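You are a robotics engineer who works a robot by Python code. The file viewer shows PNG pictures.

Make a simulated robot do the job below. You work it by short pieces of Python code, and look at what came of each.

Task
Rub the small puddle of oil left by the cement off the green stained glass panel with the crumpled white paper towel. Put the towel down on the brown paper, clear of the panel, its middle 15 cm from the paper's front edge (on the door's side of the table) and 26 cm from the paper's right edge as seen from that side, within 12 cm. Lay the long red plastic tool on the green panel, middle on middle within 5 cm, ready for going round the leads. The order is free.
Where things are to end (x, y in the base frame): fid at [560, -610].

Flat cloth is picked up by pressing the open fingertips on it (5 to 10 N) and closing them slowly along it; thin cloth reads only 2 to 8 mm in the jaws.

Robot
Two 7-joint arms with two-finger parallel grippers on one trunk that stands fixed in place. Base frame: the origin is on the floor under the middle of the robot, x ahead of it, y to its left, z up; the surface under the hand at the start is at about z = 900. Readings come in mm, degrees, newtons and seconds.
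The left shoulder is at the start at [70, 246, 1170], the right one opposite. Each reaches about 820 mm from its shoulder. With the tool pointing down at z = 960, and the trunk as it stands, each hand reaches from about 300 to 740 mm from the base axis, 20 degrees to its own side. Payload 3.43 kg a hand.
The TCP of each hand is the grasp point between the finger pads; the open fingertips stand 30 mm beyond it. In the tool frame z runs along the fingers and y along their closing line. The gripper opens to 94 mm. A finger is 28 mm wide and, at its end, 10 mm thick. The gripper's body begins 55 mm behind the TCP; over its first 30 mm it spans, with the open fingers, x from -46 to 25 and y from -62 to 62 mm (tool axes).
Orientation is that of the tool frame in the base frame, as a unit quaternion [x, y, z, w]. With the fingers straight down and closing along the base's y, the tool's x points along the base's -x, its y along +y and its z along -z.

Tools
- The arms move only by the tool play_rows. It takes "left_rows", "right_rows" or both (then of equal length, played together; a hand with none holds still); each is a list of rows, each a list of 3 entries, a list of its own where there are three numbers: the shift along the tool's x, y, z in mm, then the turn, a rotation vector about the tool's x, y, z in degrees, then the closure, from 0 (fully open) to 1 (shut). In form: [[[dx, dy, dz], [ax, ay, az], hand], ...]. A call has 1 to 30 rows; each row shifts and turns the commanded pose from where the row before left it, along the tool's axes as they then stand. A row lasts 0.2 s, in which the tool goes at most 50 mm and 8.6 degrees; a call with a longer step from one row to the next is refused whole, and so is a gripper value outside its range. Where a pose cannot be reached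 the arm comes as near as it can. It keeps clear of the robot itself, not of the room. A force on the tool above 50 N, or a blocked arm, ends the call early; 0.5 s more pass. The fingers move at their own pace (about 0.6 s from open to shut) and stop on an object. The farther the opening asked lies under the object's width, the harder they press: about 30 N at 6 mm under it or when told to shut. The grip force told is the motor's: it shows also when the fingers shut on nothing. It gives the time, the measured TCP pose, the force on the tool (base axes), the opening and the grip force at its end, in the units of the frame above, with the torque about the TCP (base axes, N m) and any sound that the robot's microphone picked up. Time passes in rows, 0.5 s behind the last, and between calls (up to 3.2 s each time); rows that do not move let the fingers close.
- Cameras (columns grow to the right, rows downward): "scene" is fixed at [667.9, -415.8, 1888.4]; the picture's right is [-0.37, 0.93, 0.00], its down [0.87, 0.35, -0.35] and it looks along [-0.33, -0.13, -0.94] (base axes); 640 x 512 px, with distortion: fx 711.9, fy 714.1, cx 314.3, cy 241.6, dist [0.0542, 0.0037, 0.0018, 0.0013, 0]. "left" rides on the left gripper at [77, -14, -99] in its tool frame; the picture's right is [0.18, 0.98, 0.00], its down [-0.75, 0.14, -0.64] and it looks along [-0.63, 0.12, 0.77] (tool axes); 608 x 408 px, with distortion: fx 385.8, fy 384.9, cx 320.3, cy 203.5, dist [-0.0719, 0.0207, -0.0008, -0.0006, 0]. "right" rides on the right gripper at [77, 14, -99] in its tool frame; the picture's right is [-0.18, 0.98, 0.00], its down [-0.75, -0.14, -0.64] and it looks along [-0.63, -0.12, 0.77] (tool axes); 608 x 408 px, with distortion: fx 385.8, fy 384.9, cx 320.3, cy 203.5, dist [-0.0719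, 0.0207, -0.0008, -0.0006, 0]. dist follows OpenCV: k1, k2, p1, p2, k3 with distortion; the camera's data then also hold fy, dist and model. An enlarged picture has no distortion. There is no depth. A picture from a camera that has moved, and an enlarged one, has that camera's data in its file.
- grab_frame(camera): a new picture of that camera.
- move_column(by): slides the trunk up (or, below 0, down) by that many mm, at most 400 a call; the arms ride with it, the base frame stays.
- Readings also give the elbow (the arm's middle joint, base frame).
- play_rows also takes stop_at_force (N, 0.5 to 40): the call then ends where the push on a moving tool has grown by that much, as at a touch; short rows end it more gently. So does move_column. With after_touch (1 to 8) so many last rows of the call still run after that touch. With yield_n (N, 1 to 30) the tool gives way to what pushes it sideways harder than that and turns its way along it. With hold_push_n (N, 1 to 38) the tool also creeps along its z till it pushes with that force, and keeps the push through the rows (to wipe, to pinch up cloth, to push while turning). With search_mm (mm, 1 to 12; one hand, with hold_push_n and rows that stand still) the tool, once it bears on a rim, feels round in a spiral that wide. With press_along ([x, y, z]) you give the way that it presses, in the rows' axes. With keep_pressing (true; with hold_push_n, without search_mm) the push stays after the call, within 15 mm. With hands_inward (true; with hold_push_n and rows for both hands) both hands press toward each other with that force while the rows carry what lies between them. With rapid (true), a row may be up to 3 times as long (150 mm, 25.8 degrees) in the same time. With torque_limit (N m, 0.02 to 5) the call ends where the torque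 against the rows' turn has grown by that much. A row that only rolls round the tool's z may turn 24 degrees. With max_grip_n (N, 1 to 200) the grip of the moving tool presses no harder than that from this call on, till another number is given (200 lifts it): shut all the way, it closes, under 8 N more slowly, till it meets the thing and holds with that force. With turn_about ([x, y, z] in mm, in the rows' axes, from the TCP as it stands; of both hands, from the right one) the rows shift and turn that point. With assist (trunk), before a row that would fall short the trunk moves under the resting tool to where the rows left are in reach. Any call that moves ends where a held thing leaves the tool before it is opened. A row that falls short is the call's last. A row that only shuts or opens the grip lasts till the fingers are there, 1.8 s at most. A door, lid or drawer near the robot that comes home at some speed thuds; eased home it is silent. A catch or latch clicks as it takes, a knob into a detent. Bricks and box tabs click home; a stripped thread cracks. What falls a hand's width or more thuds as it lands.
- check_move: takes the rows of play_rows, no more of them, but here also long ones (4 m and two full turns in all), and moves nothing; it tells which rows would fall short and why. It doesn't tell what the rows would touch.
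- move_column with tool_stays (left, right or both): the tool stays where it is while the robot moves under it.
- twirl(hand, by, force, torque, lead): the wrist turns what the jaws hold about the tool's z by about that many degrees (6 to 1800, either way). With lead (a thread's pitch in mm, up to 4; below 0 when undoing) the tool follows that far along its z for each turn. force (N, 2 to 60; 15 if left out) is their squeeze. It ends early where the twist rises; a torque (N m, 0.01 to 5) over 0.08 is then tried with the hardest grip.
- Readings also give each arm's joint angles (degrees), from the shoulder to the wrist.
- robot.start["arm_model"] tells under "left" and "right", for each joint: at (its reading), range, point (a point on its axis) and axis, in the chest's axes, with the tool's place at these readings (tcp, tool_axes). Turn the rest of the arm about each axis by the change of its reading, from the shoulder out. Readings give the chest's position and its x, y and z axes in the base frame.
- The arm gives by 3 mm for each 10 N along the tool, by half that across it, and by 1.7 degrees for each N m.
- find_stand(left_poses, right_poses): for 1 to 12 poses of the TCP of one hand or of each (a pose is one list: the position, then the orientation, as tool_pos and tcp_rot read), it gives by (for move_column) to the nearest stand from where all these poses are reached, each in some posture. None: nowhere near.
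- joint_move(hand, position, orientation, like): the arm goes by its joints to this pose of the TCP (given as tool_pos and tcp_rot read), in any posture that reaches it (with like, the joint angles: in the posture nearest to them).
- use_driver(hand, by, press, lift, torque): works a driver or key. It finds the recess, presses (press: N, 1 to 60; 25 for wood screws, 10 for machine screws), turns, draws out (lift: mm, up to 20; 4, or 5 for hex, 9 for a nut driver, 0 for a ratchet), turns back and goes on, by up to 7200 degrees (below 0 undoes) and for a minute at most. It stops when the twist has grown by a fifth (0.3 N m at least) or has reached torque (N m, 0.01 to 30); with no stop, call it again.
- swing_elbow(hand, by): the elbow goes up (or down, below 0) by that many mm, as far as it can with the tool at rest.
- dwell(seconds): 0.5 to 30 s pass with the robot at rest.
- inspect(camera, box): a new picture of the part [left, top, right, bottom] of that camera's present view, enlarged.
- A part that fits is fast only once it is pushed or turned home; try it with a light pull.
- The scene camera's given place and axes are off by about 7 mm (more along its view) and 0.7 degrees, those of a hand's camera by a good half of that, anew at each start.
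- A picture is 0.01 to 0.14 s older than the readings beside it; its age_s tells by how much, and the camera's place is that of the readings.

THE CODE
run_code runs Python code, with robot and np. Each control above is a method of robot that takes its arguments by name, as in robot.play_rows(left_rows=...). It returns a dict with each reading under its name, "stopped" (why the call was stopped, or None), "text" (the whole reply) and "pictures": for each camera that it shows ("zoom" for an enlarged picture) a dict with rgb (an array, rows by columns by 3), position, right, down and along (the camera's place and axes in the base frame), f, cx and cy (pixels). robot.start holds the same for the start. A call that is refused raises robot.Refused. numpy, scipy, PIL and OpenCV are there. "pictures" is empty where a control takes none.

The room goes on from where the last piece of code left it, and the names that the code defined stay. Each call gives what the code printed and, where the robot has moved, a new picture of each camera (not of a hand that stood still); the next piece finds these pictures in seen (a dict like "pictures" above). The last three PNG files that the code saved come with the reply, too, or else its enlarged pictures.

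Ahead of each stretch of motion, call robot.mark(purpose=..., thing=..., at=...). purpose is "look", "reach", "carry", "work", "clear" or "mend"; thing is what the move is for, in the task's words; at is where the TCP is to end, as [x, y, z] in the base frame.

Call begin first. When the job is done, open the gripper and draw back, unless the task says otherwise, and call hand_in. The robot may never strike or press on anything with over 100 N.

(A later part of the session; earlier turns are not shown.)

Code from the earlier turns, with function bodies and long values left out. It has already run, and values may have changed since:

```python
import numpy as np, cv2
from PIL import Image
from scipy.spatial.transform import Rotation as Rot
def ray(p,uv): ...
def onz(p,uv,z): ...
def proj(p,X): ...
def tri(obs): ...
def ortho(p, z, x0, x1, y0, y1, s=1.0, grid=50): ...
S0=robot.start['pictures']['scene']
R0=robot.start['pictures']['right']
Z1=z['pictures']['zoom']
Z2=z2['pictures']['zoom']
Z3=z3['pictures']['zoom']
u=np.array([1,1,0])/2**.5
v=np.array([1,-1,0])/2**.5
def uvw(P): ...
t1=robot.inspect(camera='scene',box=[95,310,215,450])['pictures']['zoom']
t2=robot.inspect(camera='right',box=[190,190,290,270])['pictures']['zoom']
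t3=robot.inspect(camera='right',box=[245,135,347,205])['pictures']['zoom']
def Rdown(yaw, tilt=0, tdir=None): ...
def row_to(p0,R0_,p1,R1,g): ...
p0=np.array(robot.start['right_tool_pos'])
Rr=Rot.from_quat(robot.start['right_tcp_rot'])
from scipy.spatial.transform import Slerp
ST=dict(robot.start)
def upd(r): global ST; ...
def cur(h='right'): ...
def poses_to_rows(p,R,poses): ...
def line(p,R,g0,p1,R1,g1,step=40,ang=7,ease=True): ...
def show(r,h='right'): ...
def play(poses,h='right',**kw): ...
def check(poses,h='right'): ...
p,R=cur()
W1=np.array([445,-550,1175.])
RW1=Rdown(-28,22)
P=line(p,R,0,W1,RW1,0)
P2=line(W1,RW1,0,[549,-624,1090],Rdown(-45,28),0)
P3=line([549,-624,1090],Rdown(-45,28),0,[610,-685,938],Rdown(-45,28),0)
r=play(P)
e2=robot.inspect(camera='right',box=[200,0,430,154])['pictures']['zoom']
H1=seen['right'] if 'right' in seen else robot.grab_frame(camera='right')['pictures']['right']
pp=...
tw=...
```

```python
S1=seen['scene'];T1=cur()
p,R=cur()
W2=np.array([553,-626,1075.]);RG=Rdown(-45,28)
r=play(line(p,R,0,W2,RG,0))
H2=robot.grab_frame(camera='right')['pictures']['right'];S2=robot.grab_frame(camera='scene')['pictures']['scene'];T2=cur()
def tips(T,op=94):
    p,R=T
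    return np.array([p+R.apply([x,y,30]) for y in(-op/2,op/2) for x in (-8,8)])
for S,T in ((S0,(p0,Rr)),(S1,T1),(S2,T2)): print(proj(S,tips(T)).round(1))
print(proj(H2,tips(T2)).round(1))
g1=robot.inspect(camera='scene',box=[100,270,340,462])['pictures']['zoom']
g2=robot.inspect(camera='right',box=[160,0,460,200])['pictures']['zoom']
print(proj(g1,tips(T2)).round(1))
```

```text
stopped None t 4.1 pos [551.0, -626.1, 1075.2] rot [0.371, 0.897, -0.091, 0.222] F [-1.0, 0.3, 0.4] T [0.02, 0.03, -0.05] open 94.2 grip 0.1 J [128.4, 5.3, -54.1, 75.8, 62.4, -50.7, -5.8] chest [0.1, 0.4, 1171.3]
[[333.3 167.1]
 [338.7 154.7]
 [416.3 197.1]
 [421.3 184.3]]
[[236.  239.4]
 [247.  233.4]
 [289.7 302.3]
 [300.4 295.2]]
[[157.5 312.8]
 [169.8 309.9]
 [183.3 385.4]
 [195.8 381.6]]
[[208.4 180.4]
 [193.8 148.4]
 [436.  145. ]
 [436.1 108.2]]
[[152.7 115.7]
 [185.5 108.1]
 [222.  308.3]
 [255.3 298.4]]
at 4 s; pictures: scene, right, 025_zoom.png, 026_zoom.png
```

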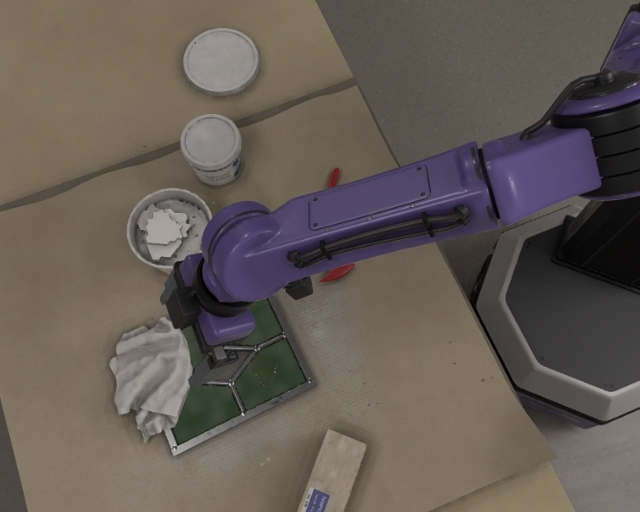

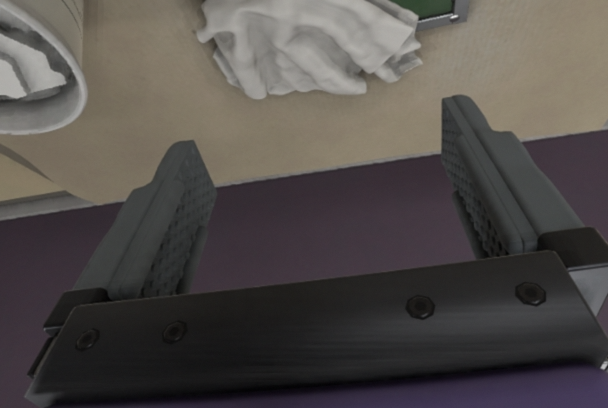

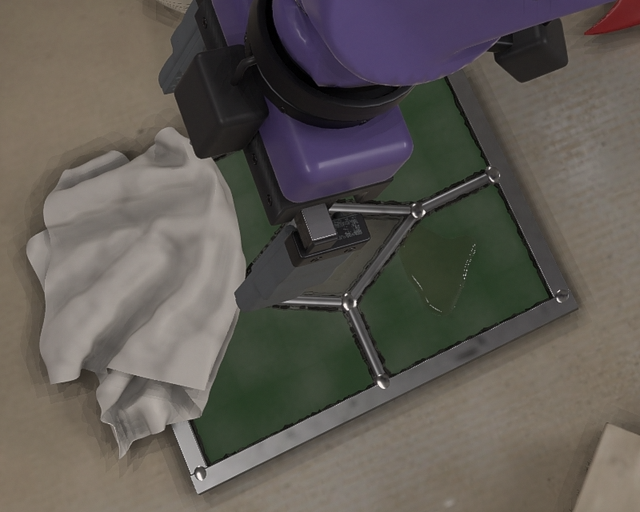

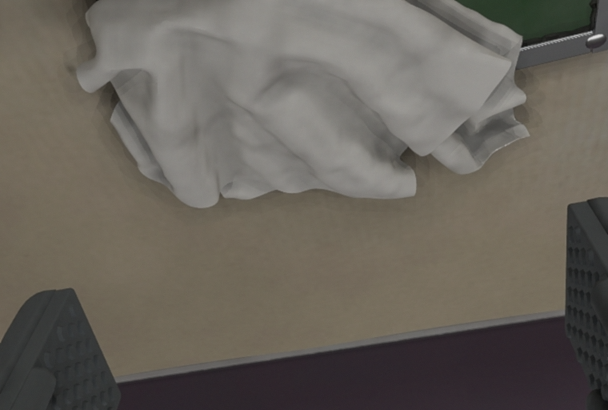

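```python
obs={'c_bot':[(Z1,(222,459)),(t2,(466,323)),(e2,(472,268)),(g2,(597,41))],
'corner':[(t1,(402,389)),(t2,(390,293)),(e2,(415,272)),(g2,(510,62))],
'c3':[(t1,(189,381)),(t2,(195,358)),(e2,(319,354)),(g2,(415,194))],
'c4':[(t1,(284,484)),(t2,(352,372)),(e2,(413,324)),(g2,(528,135))]}
def shifted(p,d):
    q=dict(p);q['position']=np.array(p['position'])+d;return q
for k,o in obs.items():
    X,e=tri(o[1:]);X2,e_=tri([(shifted(o[0][0],np.array([10,-3,0])),o[0][1])]+o[1:])
    print(k,X.round(1),e,'| with scene',X2.round(1),e_)
im=g1['rgb'].copy()
for q in proj(g1,tips(T2)): cv2.circle(im,tuple(int(round(x)) for x in q),2,(255,255,0),-1)
Image.fromarray(im[40:340,130:330]).resize((600,900),Image.BICUBIC).save('o1.png')
im=H2['rgb'].copy()
pp_,RR=T2
for y in(-47,47):
  for x in (-14,-8,8,14):
    q=proj(H2,pp_+RR.apply([x,y,30]))[0];cv2.circle(im,tuple(int(round(x)) for x in q),1,(255,255,0),-1)
Image.fromarray(im).resize((1216,816),Image.BICUBIC).save('o2.png')
```

```text
c_bot [ 647.2 -606.7  954.6] [0.5, 1.1, 0.6] | with scene [ 674.5 -616.9  927.6] [2.6, 0.8, 2.1, 1.1]
corner [ 626.8 -622.2  960.2] [0.7, 1.1, 0.5] | with scene [ 637.9 -626.9  948.6] [2.5, 0.5, 2.0, 1.2]
c3 [ 660.2 -694.5  941.7] [0.7, 1.2, 0.8] | with scene [ 664.  -697.4  938. ] [0.6, 1.3, 1.0, 0.8]
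c4 [ 672.5 -649.9  942.8] [1.1, 1.3, 0.7] | with scene [ 682.3 -654.1  933.7] [2.2, 1.1, 1.9, 1.0]
at 4 s; pictures: o1.png, o2.png
```

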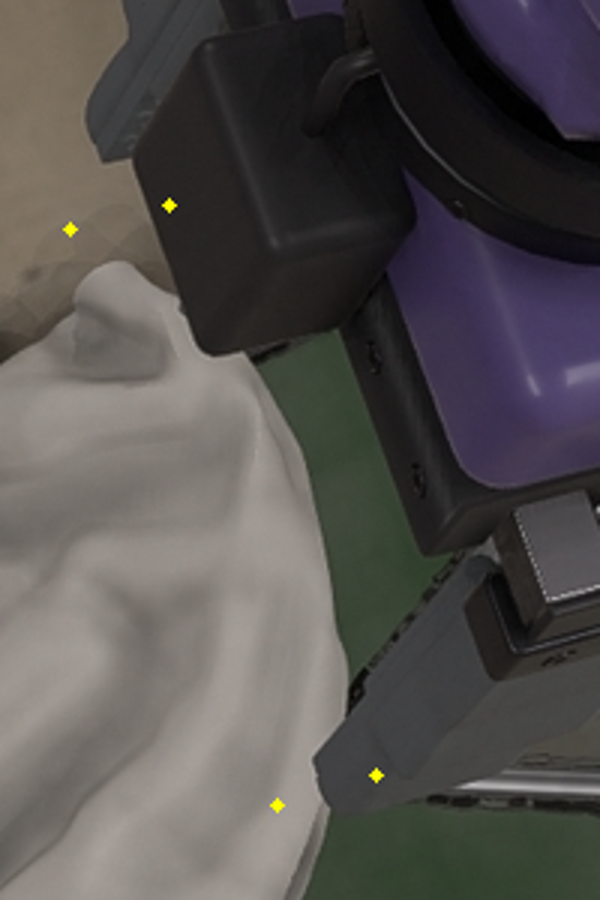

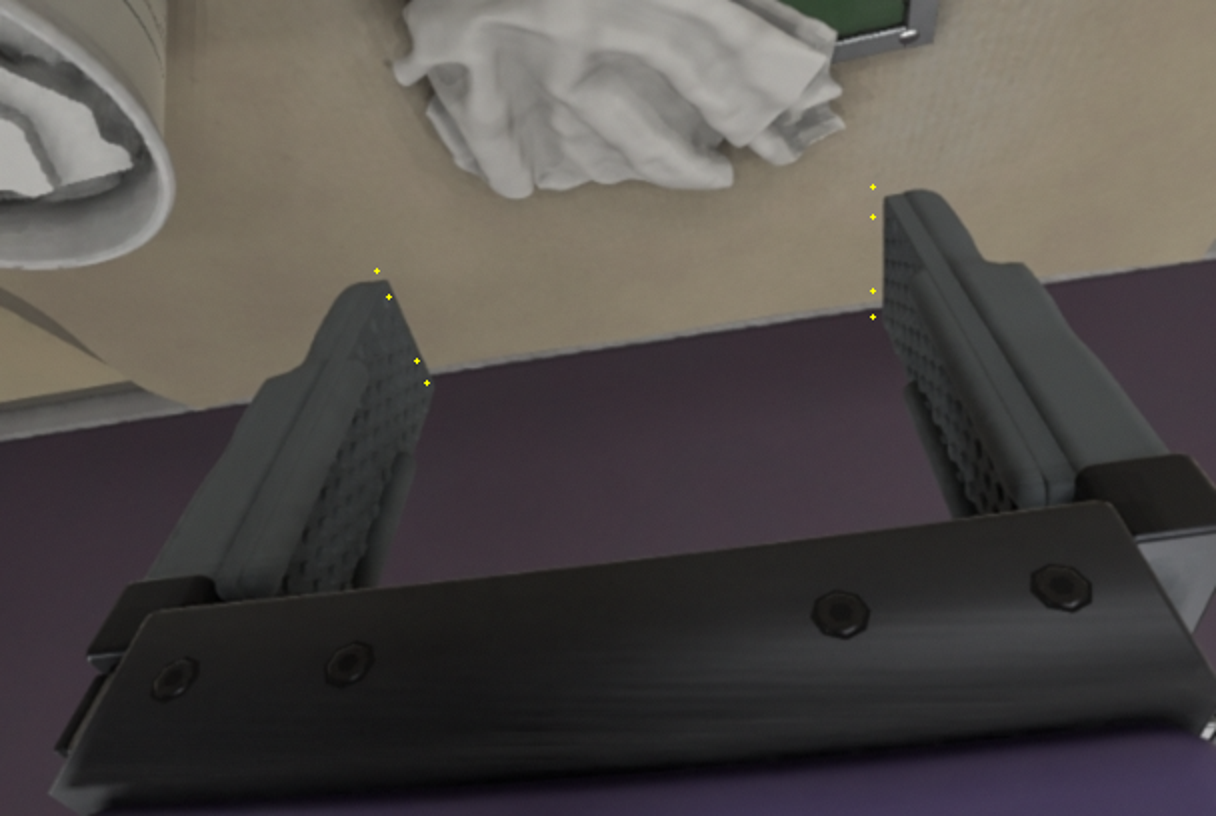

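```python
from scipy.optimize import least_squares
def corr(p,kind,x):
    d=x[0:6] if kind=='s' else x[6:12]
    M=np.stack([p['right'],p['down'],p['along']],1)
    q=dict(p);q['position']=np.array(p['position'])+M@d[:3]
    M2=M@Rot.from_rotvec(np.radians(d[3:])).as_matrix()
    q['right'],q['down'],q['along']=M2.T
    return q
feat={'c_top':[(Z1,'s',(447,68)),(Z2,'h',(223,69))],
'c_right':[(Z1,'s',(555,296)),(t3,'h',(557,170))],
'c_bot':[(Z1,'s',(222,459)),(t2,'h',(466,323)),(e2,'h',(472,268)),(g2,'h',(597,41))],
'midR':[(Z1,'s',(492,184)),(t3,'h',(260,39))],
'd1':[(Z1,'s',(422,217)),(t3,'h',(169,184))],
'd2':[(Z1,'s',(320,214)),(Z2,'h',(228,224)),(e2,'h',(260,72))],
'd3':[(Z1,'s',(359,300)),(t3,'h',(176,382)),(e2,'h',(406,75))],
'e':[(Z1,'s',(390,376)),(Z2,'h',(362,286)),(e2,'h',(525,77))],
'f':[(Z1,'s',(290,146)),(e2,'h',(137,72))]}
pp_,RR=T2
known=[(g1,'s',(164.3,93.3),pp_+RR.apply([-12,-47,30]),2),(g1,'s',(238,308),pp_+RR.apply([-12,57,30]),3),
(H2,'h',(193.5,140),pp_+RR.apply([12,-47,30]),1),(H2,'h',(217,191),pp_+RR.apply([-12,-47,30]),1),(H2,'h',(442.5,98),pp_+RR.apply([12,47,30]),1),(H2,'h',(441,153),pp_+RR.apply([-12,47,30]),1)]
names=list(feat)
def res(x):
    o=[x[0:3]/np.array([4,4,7]),x[3:6]/.45,x[6:9]/np.array([2.3,2.3,4]),x[9:12]/.27]
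    for i,k in enumerate(names):
        X=np.array([x[13+2*i],x[14+2*i],x[12]])
        for p,kind,uv in feat[k]:
            q=corr(p,kind,x);dist=np.linalg.norm(X-q['position'])
            o.append((proj(q,X)[0]-uv)*dist/p['f']/0.8)
    for p,kind,uv,X,s in known:
        q=corr(p,kind,x);dist=np.linalg.norm(X-q['position'])
        o.append((proj(q,X)[0]-uv)*dist/p['f']/s)
    return np.concatenate(o)
x0=np.r_[np.zeros(12),922,np.concatenate([onz(feat[k][1][0],feat[k][1][2],922)[0,:2] for k in names])]
sol=least_squares(res,x0);CX=sol.x
print(CX[:13].round(2),sol.cost,np.sqrt(np.diag(np.linalg.inv(sol.jac.T@sol.jac)))[12:15])
for i,k in enumerate(names): X=np.array([CX[13+2*i],CX[14+2*i],CX[12]]);print(k,X.round(1),uvw(X))
cs=lambda p:corr(p,'s',CX); ch=lambda p:corr(p,'h',CX)
print('tub',tri([(cs(S0),(170,228)),(ch(R0),(98,147))]))
Image.fromarray(ortho(cs(Z1),935,450,750,-820,-520,2.5,25)).save('o1.png')
Image.fromarray(ortho(ch(Z2),CX[12]-4,400,700,-720,-420,2.5,25)).save('o2.png')
```

```text
[-1.8300e+00  3.8800e+00  1.1040e+01 -4.2000e-01 -7.3000e-01  7.0000e-02
 -1.8700e+00  1.4000e-01 -8.5000e-01  1.9000e-01 -1.0000e-02  3.8000e-01
  9.2268e+02] 13.494002866693611 [2.41259365 1.11828835 1.23892729]
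c_top [ 437.2 -595.6  922.7] [[-112.  730.  923.]]
c_right [ 532.6 -490.7  922.7] [[ 30. 724. 923.]]
c_bot [ 677.1 -620.2  922.7] [[ 40. 917. 923.]]
midR [ 488.6 -546.3  922.7] [[-41. 732. 923.]]
d1 [ 520.  -574.7  922.7] [[-39. 774. 923.]]
d2 [ 539.  -627.3  922.7] [[-62. 825. 923.]]
d3 [ 574.5 -588.4  922.7] [[-10. 822. 923.]]
e [ 604.4 -556.2  922.7] [[ 34. 821. 923.]]
f [ 510.7 -659.8  922.7] [[-105.  828.  923.]]
tub (array([ 422.82518894, -740.01215542,  977.68725695]), [1.2, 1.2])
at 4 s; pictures: o1.png, o2.png
```

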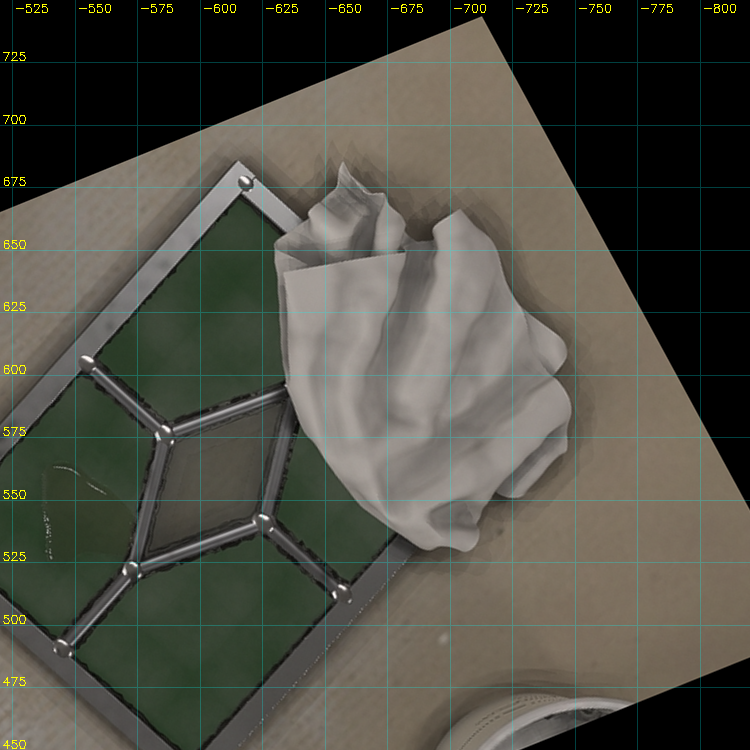

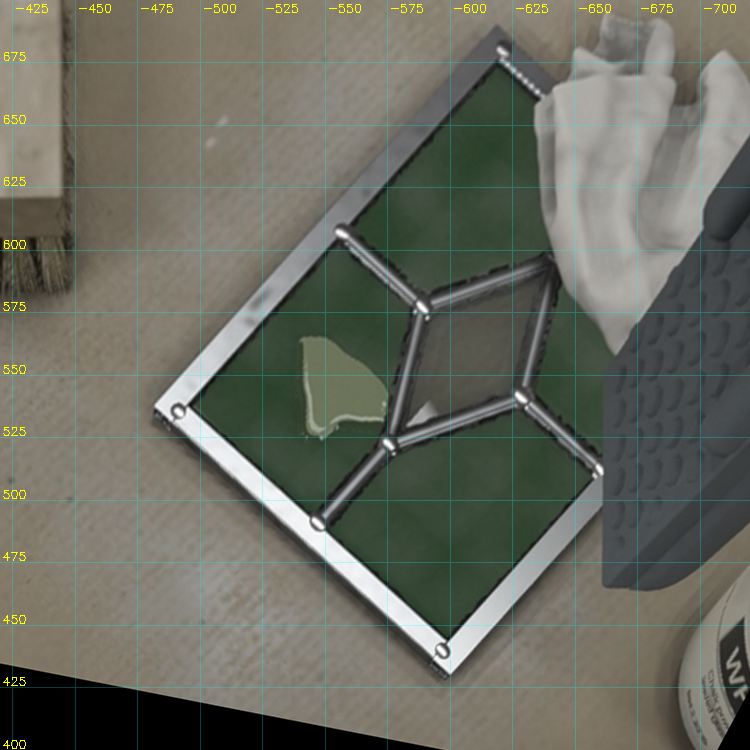

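```python
def UV(a,b,z): return a*u+b*v+np.array([0,0,z])
RG=Rdown(-47,27)
G=UV(-60,914,951)
Gup=G+np.array([0,0,34])-v*10
p,R=cur()
P=line(p,R,0,Gup,RG,0,step=35)
print(check(P+line(Gup,RG,0,G-[0,0,5],RG,0,step=5,ease=False)))
robot.mark(purpose='reach',thing='crumpled white paper towel',at=G.round().tolist())
r=play(P)
p,R=cur()
r=play(line(p,R,0,G-[0,0,4],RG,0,step=4,ease=False),stop_at_force=4)
print(uvw(cur()[0]))
```

```text
every row is in reach
stopped None t 5.8 pos [596.8, -681.3, 985.1] rot [0.387, 0.892, -0.093, 0.214] F [0.5, 0.0, 0.6] T [-0.01, 0.04, 0.03] open 94.2 grip 0.2 J [108.4, 20.7, -49.7, 46.5, 61.0, -53.1, 6.0] chest [0.2, 0.5, 1171.3]
stopped stopped in row 10 (right hand): the force on the tool changed by as much as was asked; the commanded pose now lies on the row's line, as far along as the tool got t 8.5 pos [604.4, -686.7, 953.7] rot [0.388, 0.891, -0.092, 0.216] F [-0.1, 0.4, 0.7] T [0.04, -0.05, -0.03] open 94.2 grip 0.1 J [102.0, 24.3, -47.4, 38.4, 60.6, -53.0, 8.8] chest [0.2, 0.3, 1171.2]
[[-58. 913. 954.]]
at 8 s; pictures: scene, right
```

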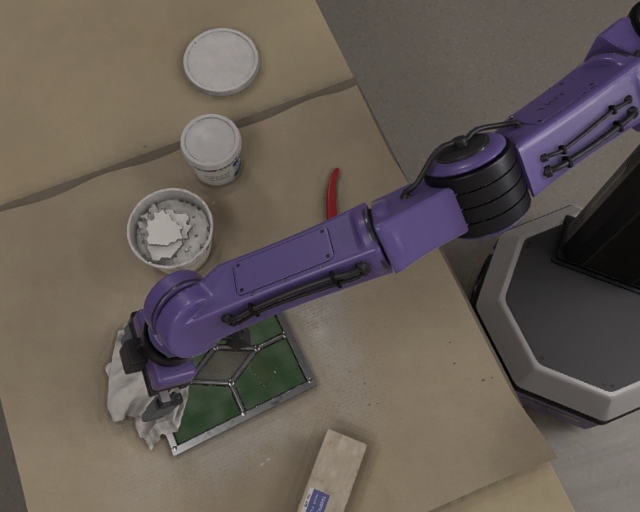

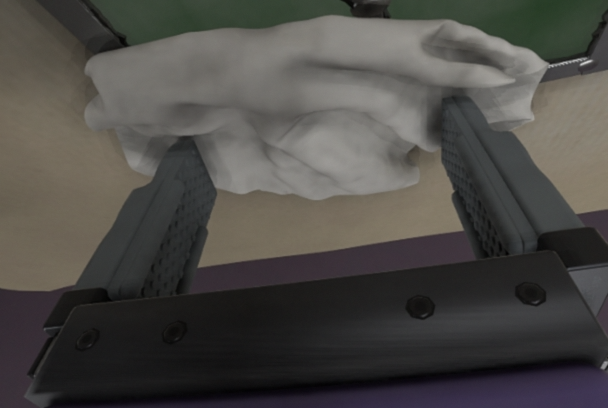

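```python
robot.mark(purpose='reach',thing='crumpled white paper towel',at=cur()[0].round().tolist())
p,R=cur()
P=[(p-[0,0,0.7],R,g) for g in np.linspace(0.1,1,10)]+[(p-[0,0,0.7],R,1)]*2
r=play(P)
```

```text
stopped None t 12.8 pos [603.5, -687.3, 953.5] rot [0.388, 0.892, -0.091, 0.213] F [-1.0, 0.1, 1.2] T [0.01, -0.01, -0.01] open 6.3 grip 29.5 J [102.0, 24.5, -47.2, 38.3, 60.5, -53.1, 8.8] chest [0.1, 0.5, 1171.3]
at 13 s; pictures: scene, right
```

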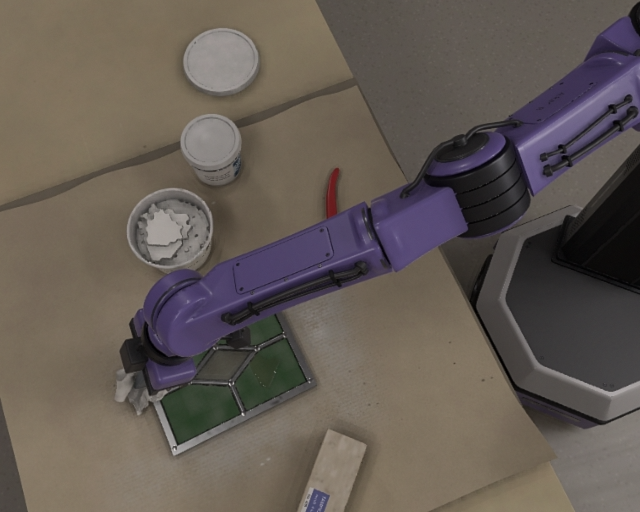

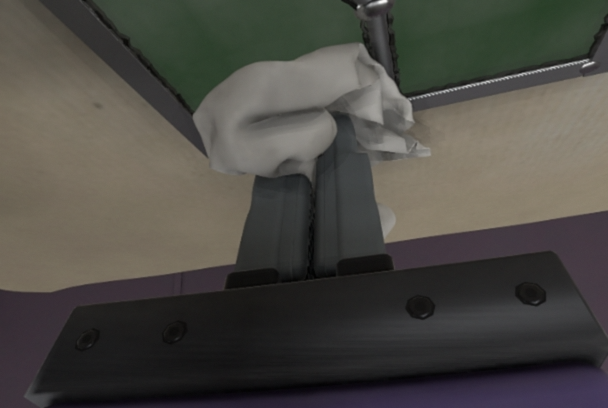

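```python
from scipy.interpolate import CubicSpline
def curve(p,R,g0,via,R1,g1,step=35,ang=6.5,rs=(0,1)):
    pts=np.array([p]+list(via),float)
    d=np.r_[0,np.cumsum(np.linalg.norm(np.diff(pts,axis=0),axis=1))]
    from scipy.interpolate import PchipInterpolator
    f=PchipInterpolator(d,pts)
    tt=np.linspace(0,d[-1],400);Q=f(tt);L=np.r_[0,np.cumsum(np.linalg.norm(np.diff(Q,axis=0),axis=1))]
    a=np.degrees((R.inv()*R1).magnitude())/(rs[1]-rs[0])
    n=max(2,int(np.ceil(max(L[-1]/step,a/ang))))
    w=np.array([.5]+[1]*(n-1)+[.5]);s=np.cumsum(w)/w.sum();s[-1]=1
    sl=Slerp([0,1],Rot.concatenate([R,R1]))
    return [(f(np.interp(t*L[-1],L,tt)),sl(float(np.clip((t-rs[0])/(rs[1]-rs[0]),0,1))),g0+(g1-g0)*t) for t in s]
RW=Rdown(-47,0)
PUD=np.array([544,-555,0.])
p,R=cur()
end=PUD+v*12+[0,0,1010]
P=curve(p,R,1,[p+[0,0,45]-v*15,(p+end)/2*[1,1,0]+[0,0,1020],end],RW,1,step=25,rs=(0.15,1))
print(check(P+line(end,RW,1,PUD+v*25+[0,0,948],RW,1)))
robot.mark(purpose='carry',thing='crumpled white paper towel',at=end.round().tolist())
r=play(P)
k1=robot.inspect(camera='scene',box=[150,270,350,430])['pictures']['zoom']
```

```text
every row is in reach
stopped None t 18.4 pos [554.2, -564.6, 1008.5] rot [0.401, 0.916, -0.005, 0.001] F [0.1, -0.2, -0.1] T [-0.01, 0.02, -0.02] open 6.3 grip 29.9 J [119.0, 13.2, -44.8, 56.8, 58.4, -83.7, 23.9] chest [0.3, -0.3, 1169.1]
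at 18 s; pictures: scene, right, 036_zoom.png
```

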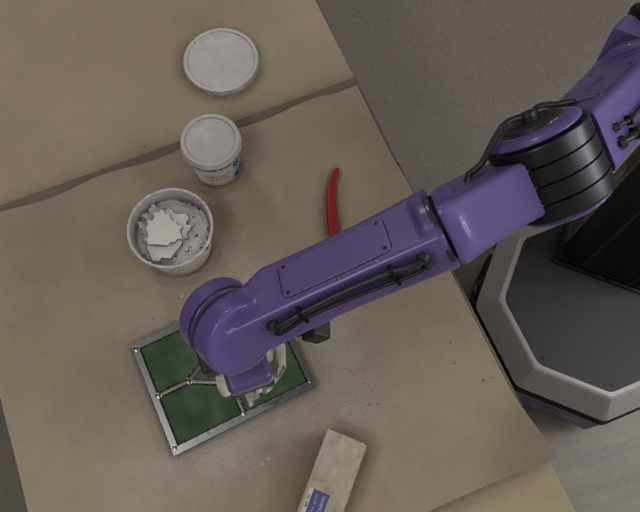

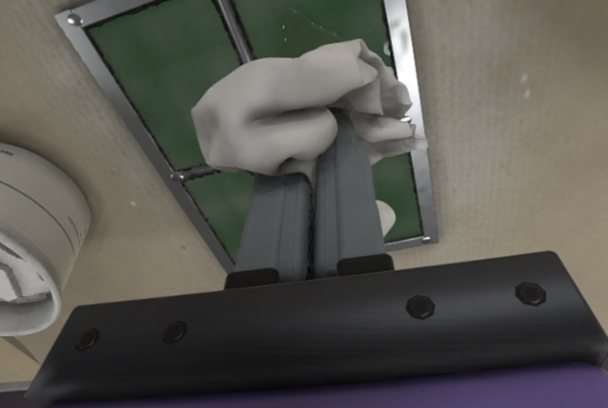

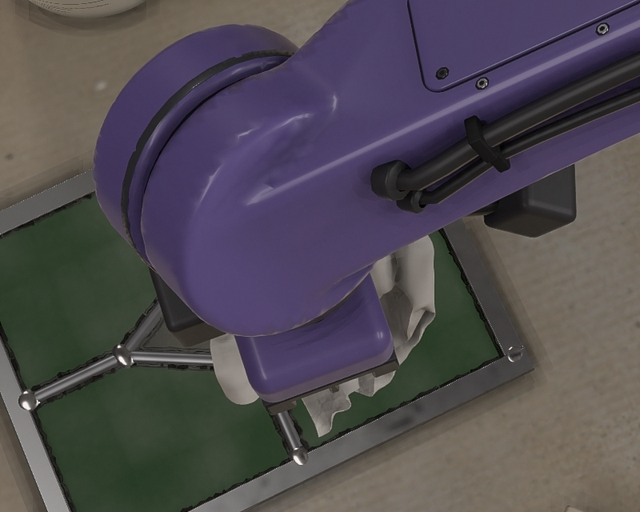

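```python
H3=seen['right']
pud0=robot.inspect(camera='right',box=[240,0,420,120])['pictures']['zoom']
Image.fromarray(ortho(ch(pud0),919,480,620,-620,-480,5,20)).save('o1.png')
print(uvw(onz(ch(t3),[(368,305),(296,172),(192,214),(200,260),(300,312)],919)))
A0=UV(-5,772,0)
robot.mark(purpose='work',thing='puddle of oil on the green panel',at=(A0+[0,0,951]).round().tolist())
p,R=cur()
P=line(p,R,1,A0+[0,0,972],RW,1,step=15)
r=play(P)
p,R=cur()
r=play(line(p,R,1,A0+[0,0,946],RW,1,step=3,ease=False),stop_at_force=3.5)
print(uvw(cur()[0]))
```

```text
[[ 17. 780. 919.]
 [-16. 758. 919.]
 [-29. 781. 919.]
 [-22. 791. 919.]
 [  5. 791. 919.]]
stopped None t 23.1 pos [540.7, -547.3, 971.8] rot [0.398, 0.918, 0.002, 0.002] F [0.3, -0.2, 0.0] T [0.01, -0.02, 0.0] open 6.3 grip 29.9 J [118.9, 10.8, -43.3, 65.1, 58.0, -75.8, 18.0] chest [0.1, -0.2, 1169.1]
stopped stopped in row 9 (right hand): the force on the tool changed by as much as was asked; the commanded pose now lies on the row's line, as far along as the tool got t 25.6 pos [542.8, -550.1, 950.4] rot [0.397, 0.918, -0.001, -0.003] F [0.7, 0.6, 2.2] T [-0.01, 0.02, -0.01] open 6.3 grip 30.3 J [115.2, 11.2, -43.5, 63.2, 59.8, -74.9, 17.3] chest [-0.6, -0.0, 1171.2]
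[[ -5. 773. 950.]]
at 26 s; pictures: scene, right, o1.png
```

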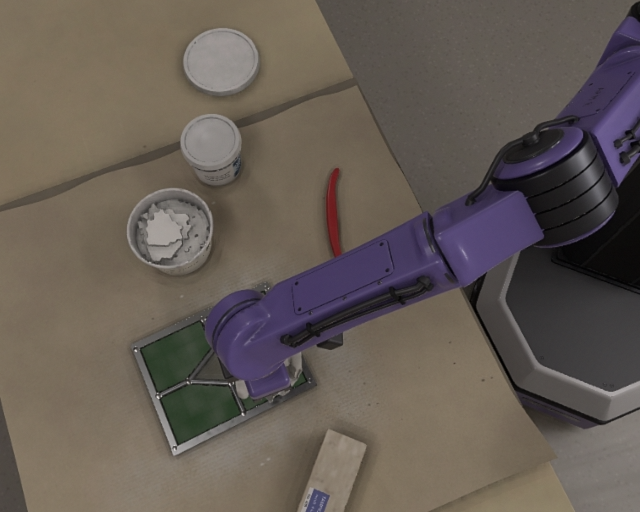

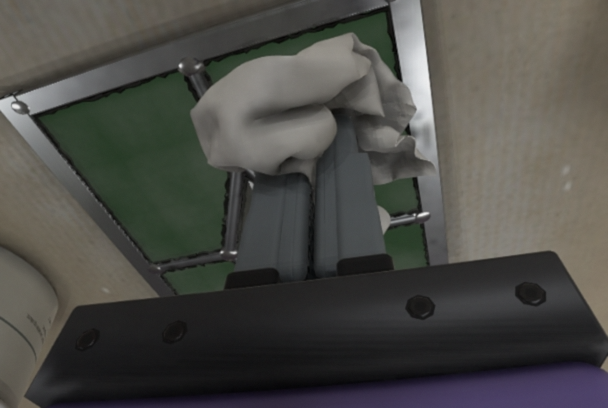

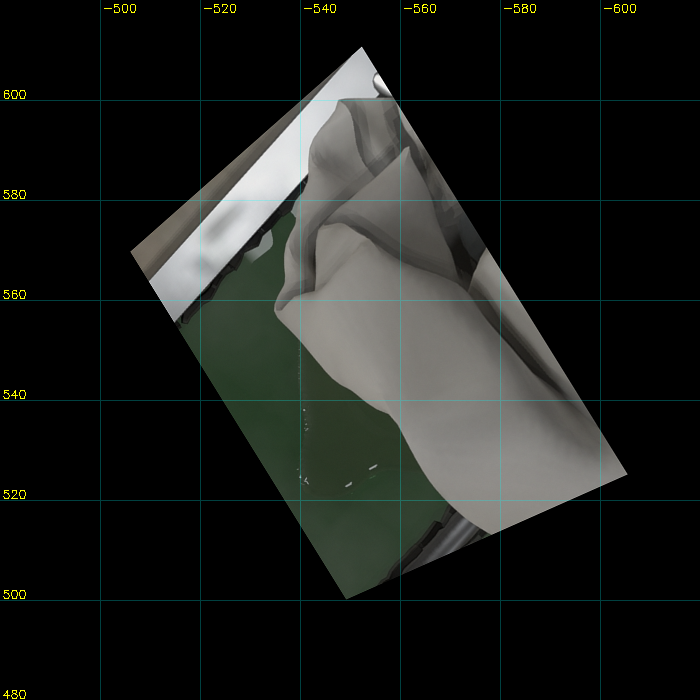

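```python
def rub_rows(pts,step=8,n=None):
    p,R=cur();c=np.array([p@u,p@v])
    pts=np.array([c]+list(pts),float)
    d=np.r_[0,np.cumsum(np.linalg.norm(np.diff(pts,axis=0),axis=1))]
    f=CubicSpline(d,pts)
    n=n or min(30,int(np.ceil(d[-1]/step)))
    Q=f(np.linspace(0,d[-1],n+1))
    rows=[]
    for a_,b_ in zip(Q[:-1],Q[1:]):
        dd=(b_-a_)[0]*u+(b_-a_)[1]*v
        rows.append([list(map(float,R.inv().apply(dd))),[0,0,0],1])
    print('length',d[-1].round(),'rows',n)
    return rows
loop=[(-16,769),(-18,757),(-5,754),(8,763),(11,779),(8,792),(-2,789),(-10,778)]
rows=rub_rows(loop+loop+[(-15,768)],step=8)
r=upd(robot.play_rows(right_rows=rows,hold_push_n=4));show(r);print(uvw(cur()[0]));print(r['text'][:400])
k2=robot.inspect(camera='scene',box=[120,270,350,470])['pictures']['zoom']
print(onz(cs(k2),proj(cs(k2),[677.1,-620.2,922.7]),922.7),proj(cs(k2),[[677.1,-620.2,922.7],[532.6,-490.7,922.7]]))
```

```text
length 223.0 rows 28
Traceback (most recent call last):
  File "code16", line 17, in <module>
    r=upd(robot.play_rows(right_rows=rows,hold_push_n=4));show(r);print(uvw(cur()[0]));print(r['text'][:400])
          ~~~~~~~~~~~~~~~^^^^^^^^^^^^^^^^^^^^^^^^^^^^^^^
Refused: the controller broke the call off; the robot may have moved
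at 34 s; pictures: scene, right
```

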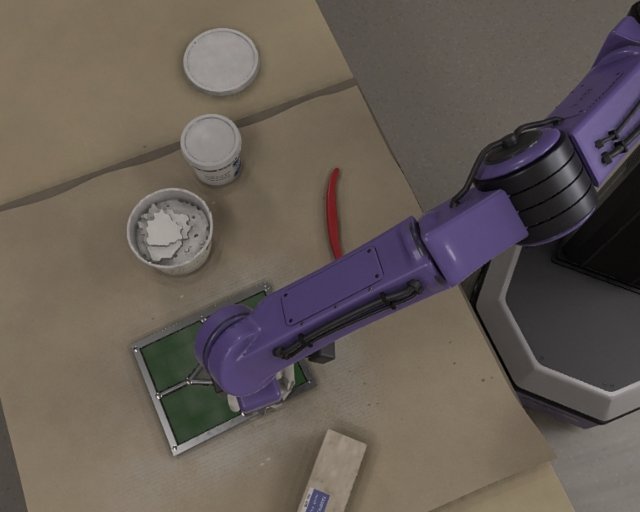

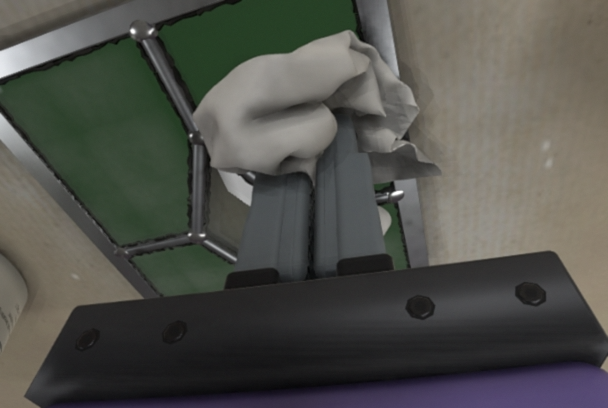

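```python
r=upd(robot.dwell(seconds=0.5));print(r['text']);print(uvw(cur()[0]))
k2=robot.inspect(camera='scene',box=[120,270,350,470])['pictures']['zoom']
print(proj(cs(k2),[[677.1,-620.2,922.7],[532.6,-490.7,922.7],[437.2,-595.6,922.7]]))
k3=robot.inspect(camera='right',box=[130,0,450,215])['pictures']['zoom']
```

```text
t: 38.1
left_tool_pos: [487.7, -45.4, 1132.6]
left_tcp_rot: [0.0, 1.0, 0.0, 0.0]
left_ft_force: [0.8, 0.5, -0.2]
left_mean force: [-0.08, -0.11, -0.19]
left_wrist_torque: [-0.02, -0.01, 0.02]
left_opening: 94.0
left_finger_force: 0.1
left_joint angles: [147.3, -11.3, 39.0, 75.2, 12.4, -86.5, 67.8]
left_elbow: [243.0, 171.0, 1391.3]
right_tool_pos: [563.8, -550.6, 949.8]
right_tcp_rot: [0.397, 0.918, -0.001, -0.003]
right_ft_force: [-1.2, -0.1, 1.9]
right_mean force: [-0.73, -0.58, 2.62]
right_wrist_torque: [-0.02, 0.0, -0.02]
right_opening: 6.3
right_finger_force: 29.9
right_joint angles: [112.8, 14.4, -40.1, 55.1, 56.6, -77.6, 22.9]
right_elbow: [333.6, -335.9, 1257.9]
trunk travel left (down, up): [-751.0, 89.0]
chest position: [-1.0, 0.1, 1171.3]
chest axes: [[1.0, 0.0, 0.0003], [0.0, 1.0, 0.0], [-0.0003, 0.0, 1.0]]
[[  9. 788. 950.]]
[[166.17509308 456.71445584]
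 [515.09678138 285.10192151]
 [402.08310273  46.76859502]]
at 38 s; pictures: scene, 045_zoom.png, 046_zoom.png
```

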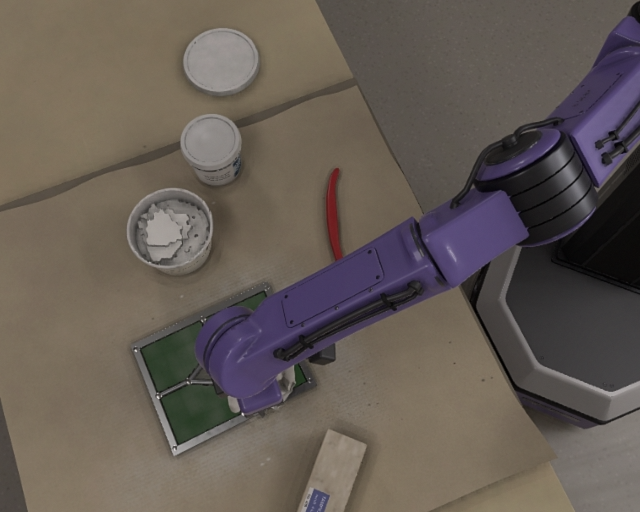

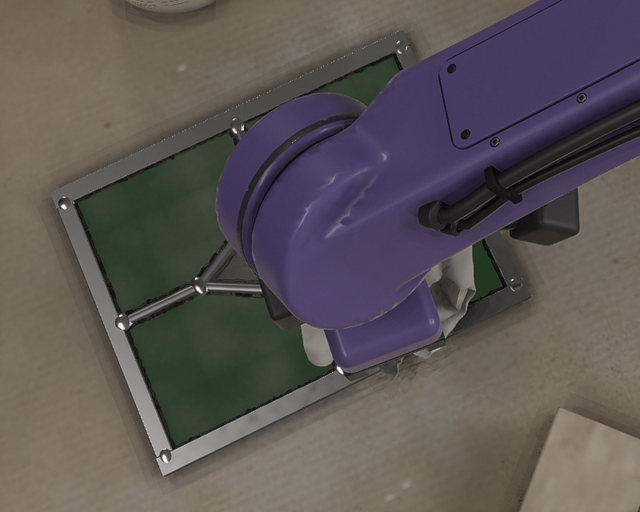

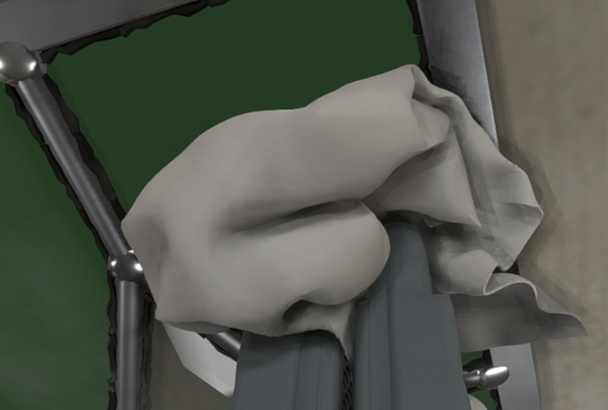

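```python
import time
t0=time.time()
robot.mark(purpose='work',thing='puddle of oil on the green panel',at=UV(-4,760,950).round().tolist())
rows=rub_rows([(-1,789),(-10,779),(-17,769),(-10,766),(0,777),(9,777),(4,765),(-6,759)],step=8)
try:
    r=upd(robot.play_rows(right_rows=rows,hold_push_n=4));show(r);print(uvw(cur()[0]))
except robot.Refused as e: print('refused',e)
print(time.time()-t0)
```

```text
length 92.0 rows 12
stopped None t 41.1 pos [533.5, -539.8, 950.5] rot [0.397, 0.918, 0.0, 0.0] F [0.8, 0.1, 4.0] T [0.02, -0.02, -0.01] open 6.3 grip 29.5 J [119.0, 11.1, -40.5, 68.6, 54.6, -70.4, 16.2] chest [-0.8, 0.4, 1171.3]
[[ -4. 759. 950.]]
200.7354018688202
at 41 s; pictures: scene, right
```

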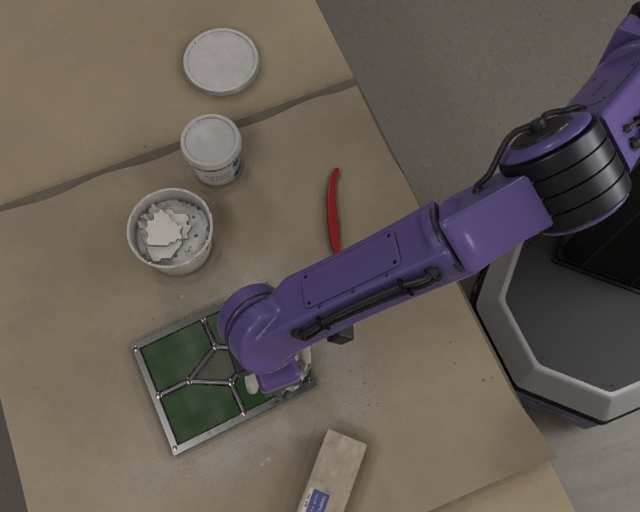

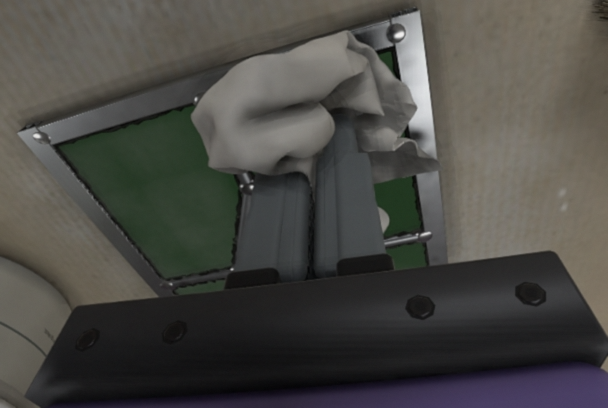

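```python
print('far wall seen to',uvw(onz(ch(H2),[(0,203),(60,193)],0)))
Sc=cs(S2)
print('near edge',uvw(onz(cs(S0),[(400,165),(555,458),(480,325)],916)))
print('paper right edge',uvw(onz(Sc,[(0,211),(100,177),(180,150),(280,112),(357,86)],920)))
print('fid',uvw(onz(cs(Z3),[(250,451),(371,393),(325,435),(318,373),(293,230),(311,61)],921)))
def orthouv(p,z,u0,u1,v0,v1,s=1.5,grid=50):
    q=dict(p);M=np.array([v,u,[0,0,1]])
    for k in('position','right','down','along'): q[k]=M@np.array(p[k])
    return ortho(q,z,v0,v1,u0,u1,s,grid)
Image.fromarray(orthouv(cs(S0),918,-420,280,420,1000,1.4)).save('o1.png')
```

```text
far wall seen to [[-2348.  2572.     0.]
 [-1902.  2581.     0.]]
near edge [[-213.  477.  916.]
 [ 238.  474.  916.]
 [  49.  481.  916.]]
paper right edge [[-373. 1043.  920.]
 [-369.  895.  920.]
 [-364.  772.  920.]
 [-365.  609.  920.]
 [-361.  482.  920.]]
fid [[ -92.  659.  921.]
 [ -95.  604.  921.]
 [ -86.  629.  921.]
 [-112.  620.  921.]
 [-174.  605.  921.]
 [-244.  566.  921.]]
at 41 s; pictures: o1.png
```

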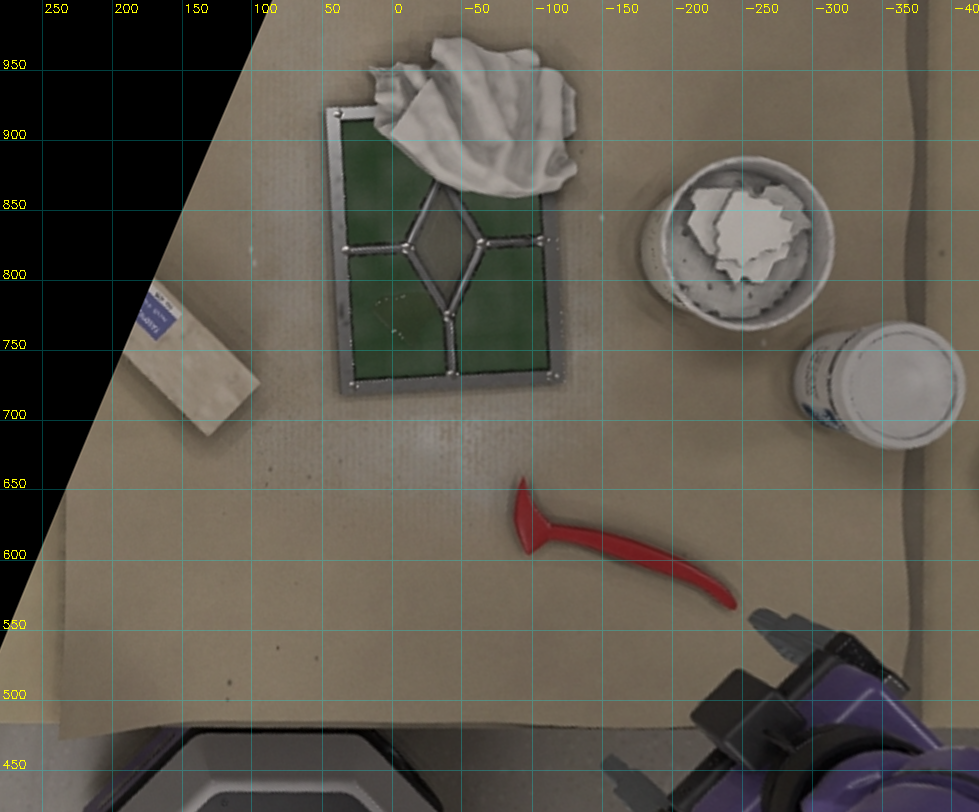

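```python
RF=Rdown(23,0)
D=UV(-24,614,0)
p,R=cur()
end=D+[0,0,988]
P=curve(p,R,1,[p+[0,0,40]-v*6,(p+end)/2*[1,1,0]+[0,0,1015],end],RF,1,step=25,ang=7.5,rs=(0.15,1))
print(len(P),check(P))
robot.mark(purpose='carry',thing='crumpled white paper towel',at=(D+[0,0,952]).round().tolist())
t0=time.time()
r=play(P);print(time.time()-t0)
k4=robot.inspect(camera='scene',box=[220,325,320,415])['pictures']['zoom']
k5=robot.inspect(camera='right',box=[0,0,240,160])['pictures']['zoom']
```

```text
12 every row is in reach
stopped None t 47.3 pos [415.2, -452.3, 986.3] rot [-0.198, 0.98, 0.005, -0.002] F [-0.8, -0.3, -0.1] T [-0.04, -0.02, -0.03] open 6.2 grip 29.8 J [148.4, 3.0, -34.1, 111.0, 35.5, -50.5, -57.4] chest [-0.6, -0.3, 1171.4]
95.82233357429504
at 47 s; pictures: scene, right, 052_zoom.png, 053_zoom.png
```

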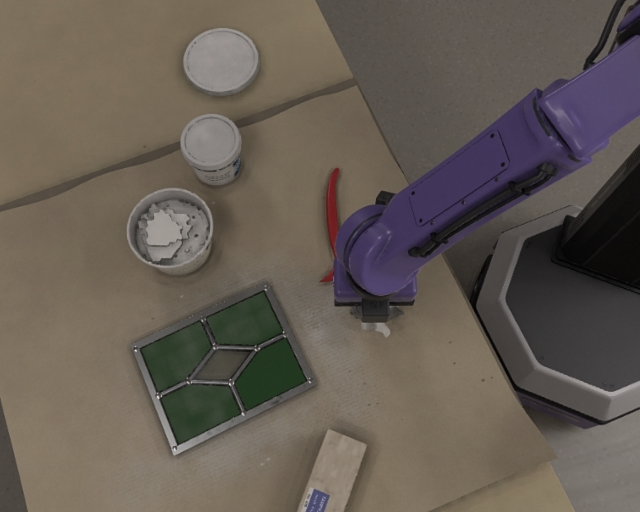

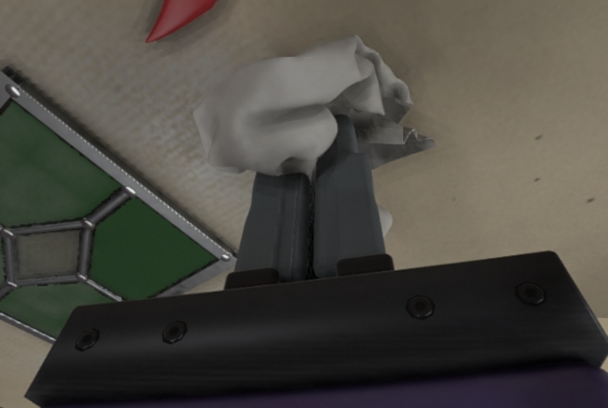

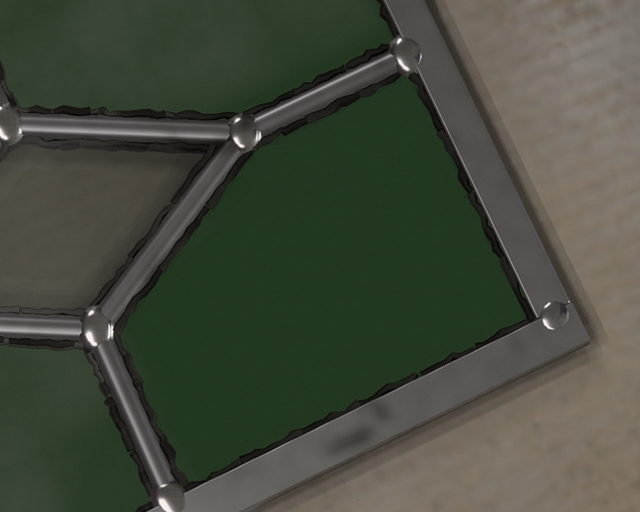

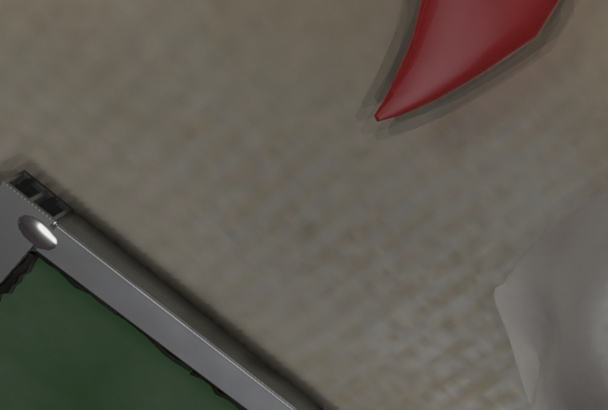

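```python
k6=robot.inspect(camera='right',box=[60,180,240,310])['pictures']['zoom']
im=k4['rgb'].astype(float);im=np.clip((im-[15,30,10])*6,0,255).astype(np.uint8)
Image.fromarray(im).save('o1.png');Image.fromarray(k6['rgb']).save('o2.png')
Tk=np.array([554.2,-564.6,1008.5])
for nm,px,zz in (('near',(436,240),1000),('near',(436,312),1000),('near',(405,355),990),('far',(212,345),965),('far',(240,403),965),('left',(320,435),978)):
    print(nm,RW.inv().apply(onz(cs(k1),px,zz)[0]-Tk).round())
Hc=ch(seen['right']);p,R=cur()
for px in ((195,110),(212,165),(270,57),(357,36),(411,100),(432,143)):
    print(px,[R.inv().apply(onz(Hc,px,zz)[0]-p).round().tolist() for zz in (p[2]-30,p[2]-10)])
```

```text
near [53. -6.  8.]
near [43. 21.  8.]
near [27. 30. 18.]
far [-44.  -5.  44.]
far [-41.  20.  44.]
left [-15.  45.  30.]
(195, 110) [[23.0, -44.0, 30.0], [31.0, -35.0, 10.0]]
(212, 165) [[-2.0, -47.0, 30.0], [10.0, -38.0, 10.0]]
(270, 57) [[36.0, -12.0, 30.0], [42.0, -8.0, 10.0]]
(357, 36) [[37.0, 18.0, 30.0], [43.0, 17.0, 10.0]]
(411, 100) [[11.0, 34.0, 30.0], [21.0, 31.0, 10.0]]
(432, 143) [[-9.0, 42.0, 30.0], [4.0, 37.0, 10.0]]
at 51 s; pictures: o1.png, o2.png
```

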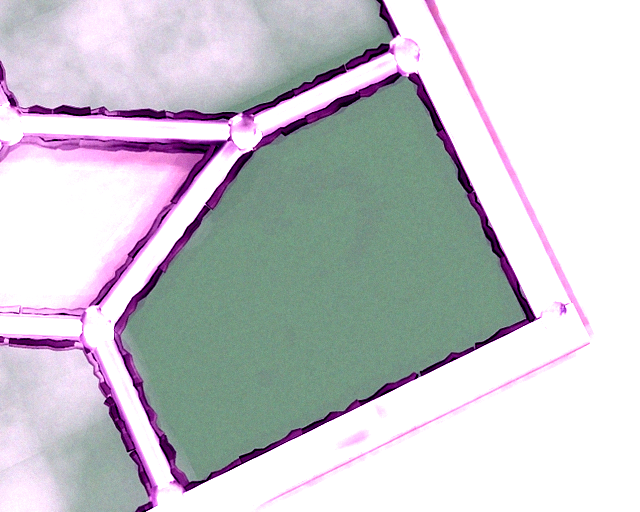

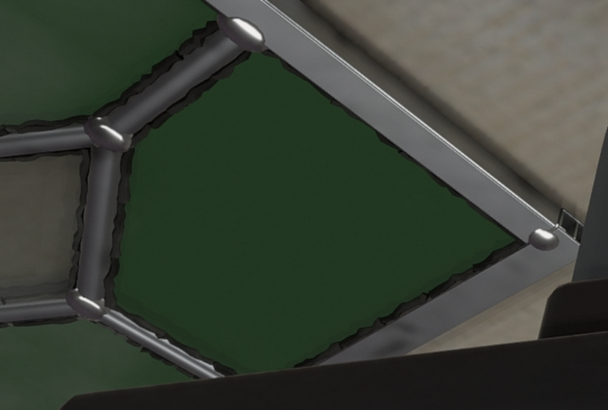

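```python
print(proj(cs(k4),[UV(17,780,919),UV(-16,758,919),UV(-29,781,919),UV(5,791,919)]).round())
D=UV(-28,616,950)
robot.mark(purpose='carry',thing='crumpled white paper towel',at=D.round().tolist())
p,R=cur()
P=[(p+(D-p)*t,RF,1) for t in (.2,.5,.8,.95,1)]
r=play(P)
robot.mark(purpose='clear',thing='crumpled white paper towel',at=D.round().tolist())
p,R=cur()
r=play([(p,R,g) for g in (.85,.7,.55,.45,.45)])
```

```text
[[309. 366.]
 [344. 199.]
 [233. 186.]
 [246. 336.]]
stopped None t 51.9 pos [415.6, -455.0, 951.0] rot [-0.198, 0.98, -0.002, 0.0] F [-0.1, -0.4, 0.1] T [0.0, -0.03, -0.01] open 6.2 grip 30.1 J [144.1, 5.7, -32.4, 110.7, 34.7, -43.8, -60.2] chest [-0.5, -0.2, 1171.4]
stopped None t 58.7 pos [415.8, -454.7, 950.7] rot [-0.198, 0.98, -0.002, -0.001] F [-0.3, -0.6, -0.1] T [-0.02, 0.02, 0.02] open 52.0 grip 0.0 J [144.0, 5.7, -32.4, 110.7, 34.6, -43.8, -60.1] chest [-0.5, -0.1, 1171.4]
at 59 s; pictures: scene, right
```

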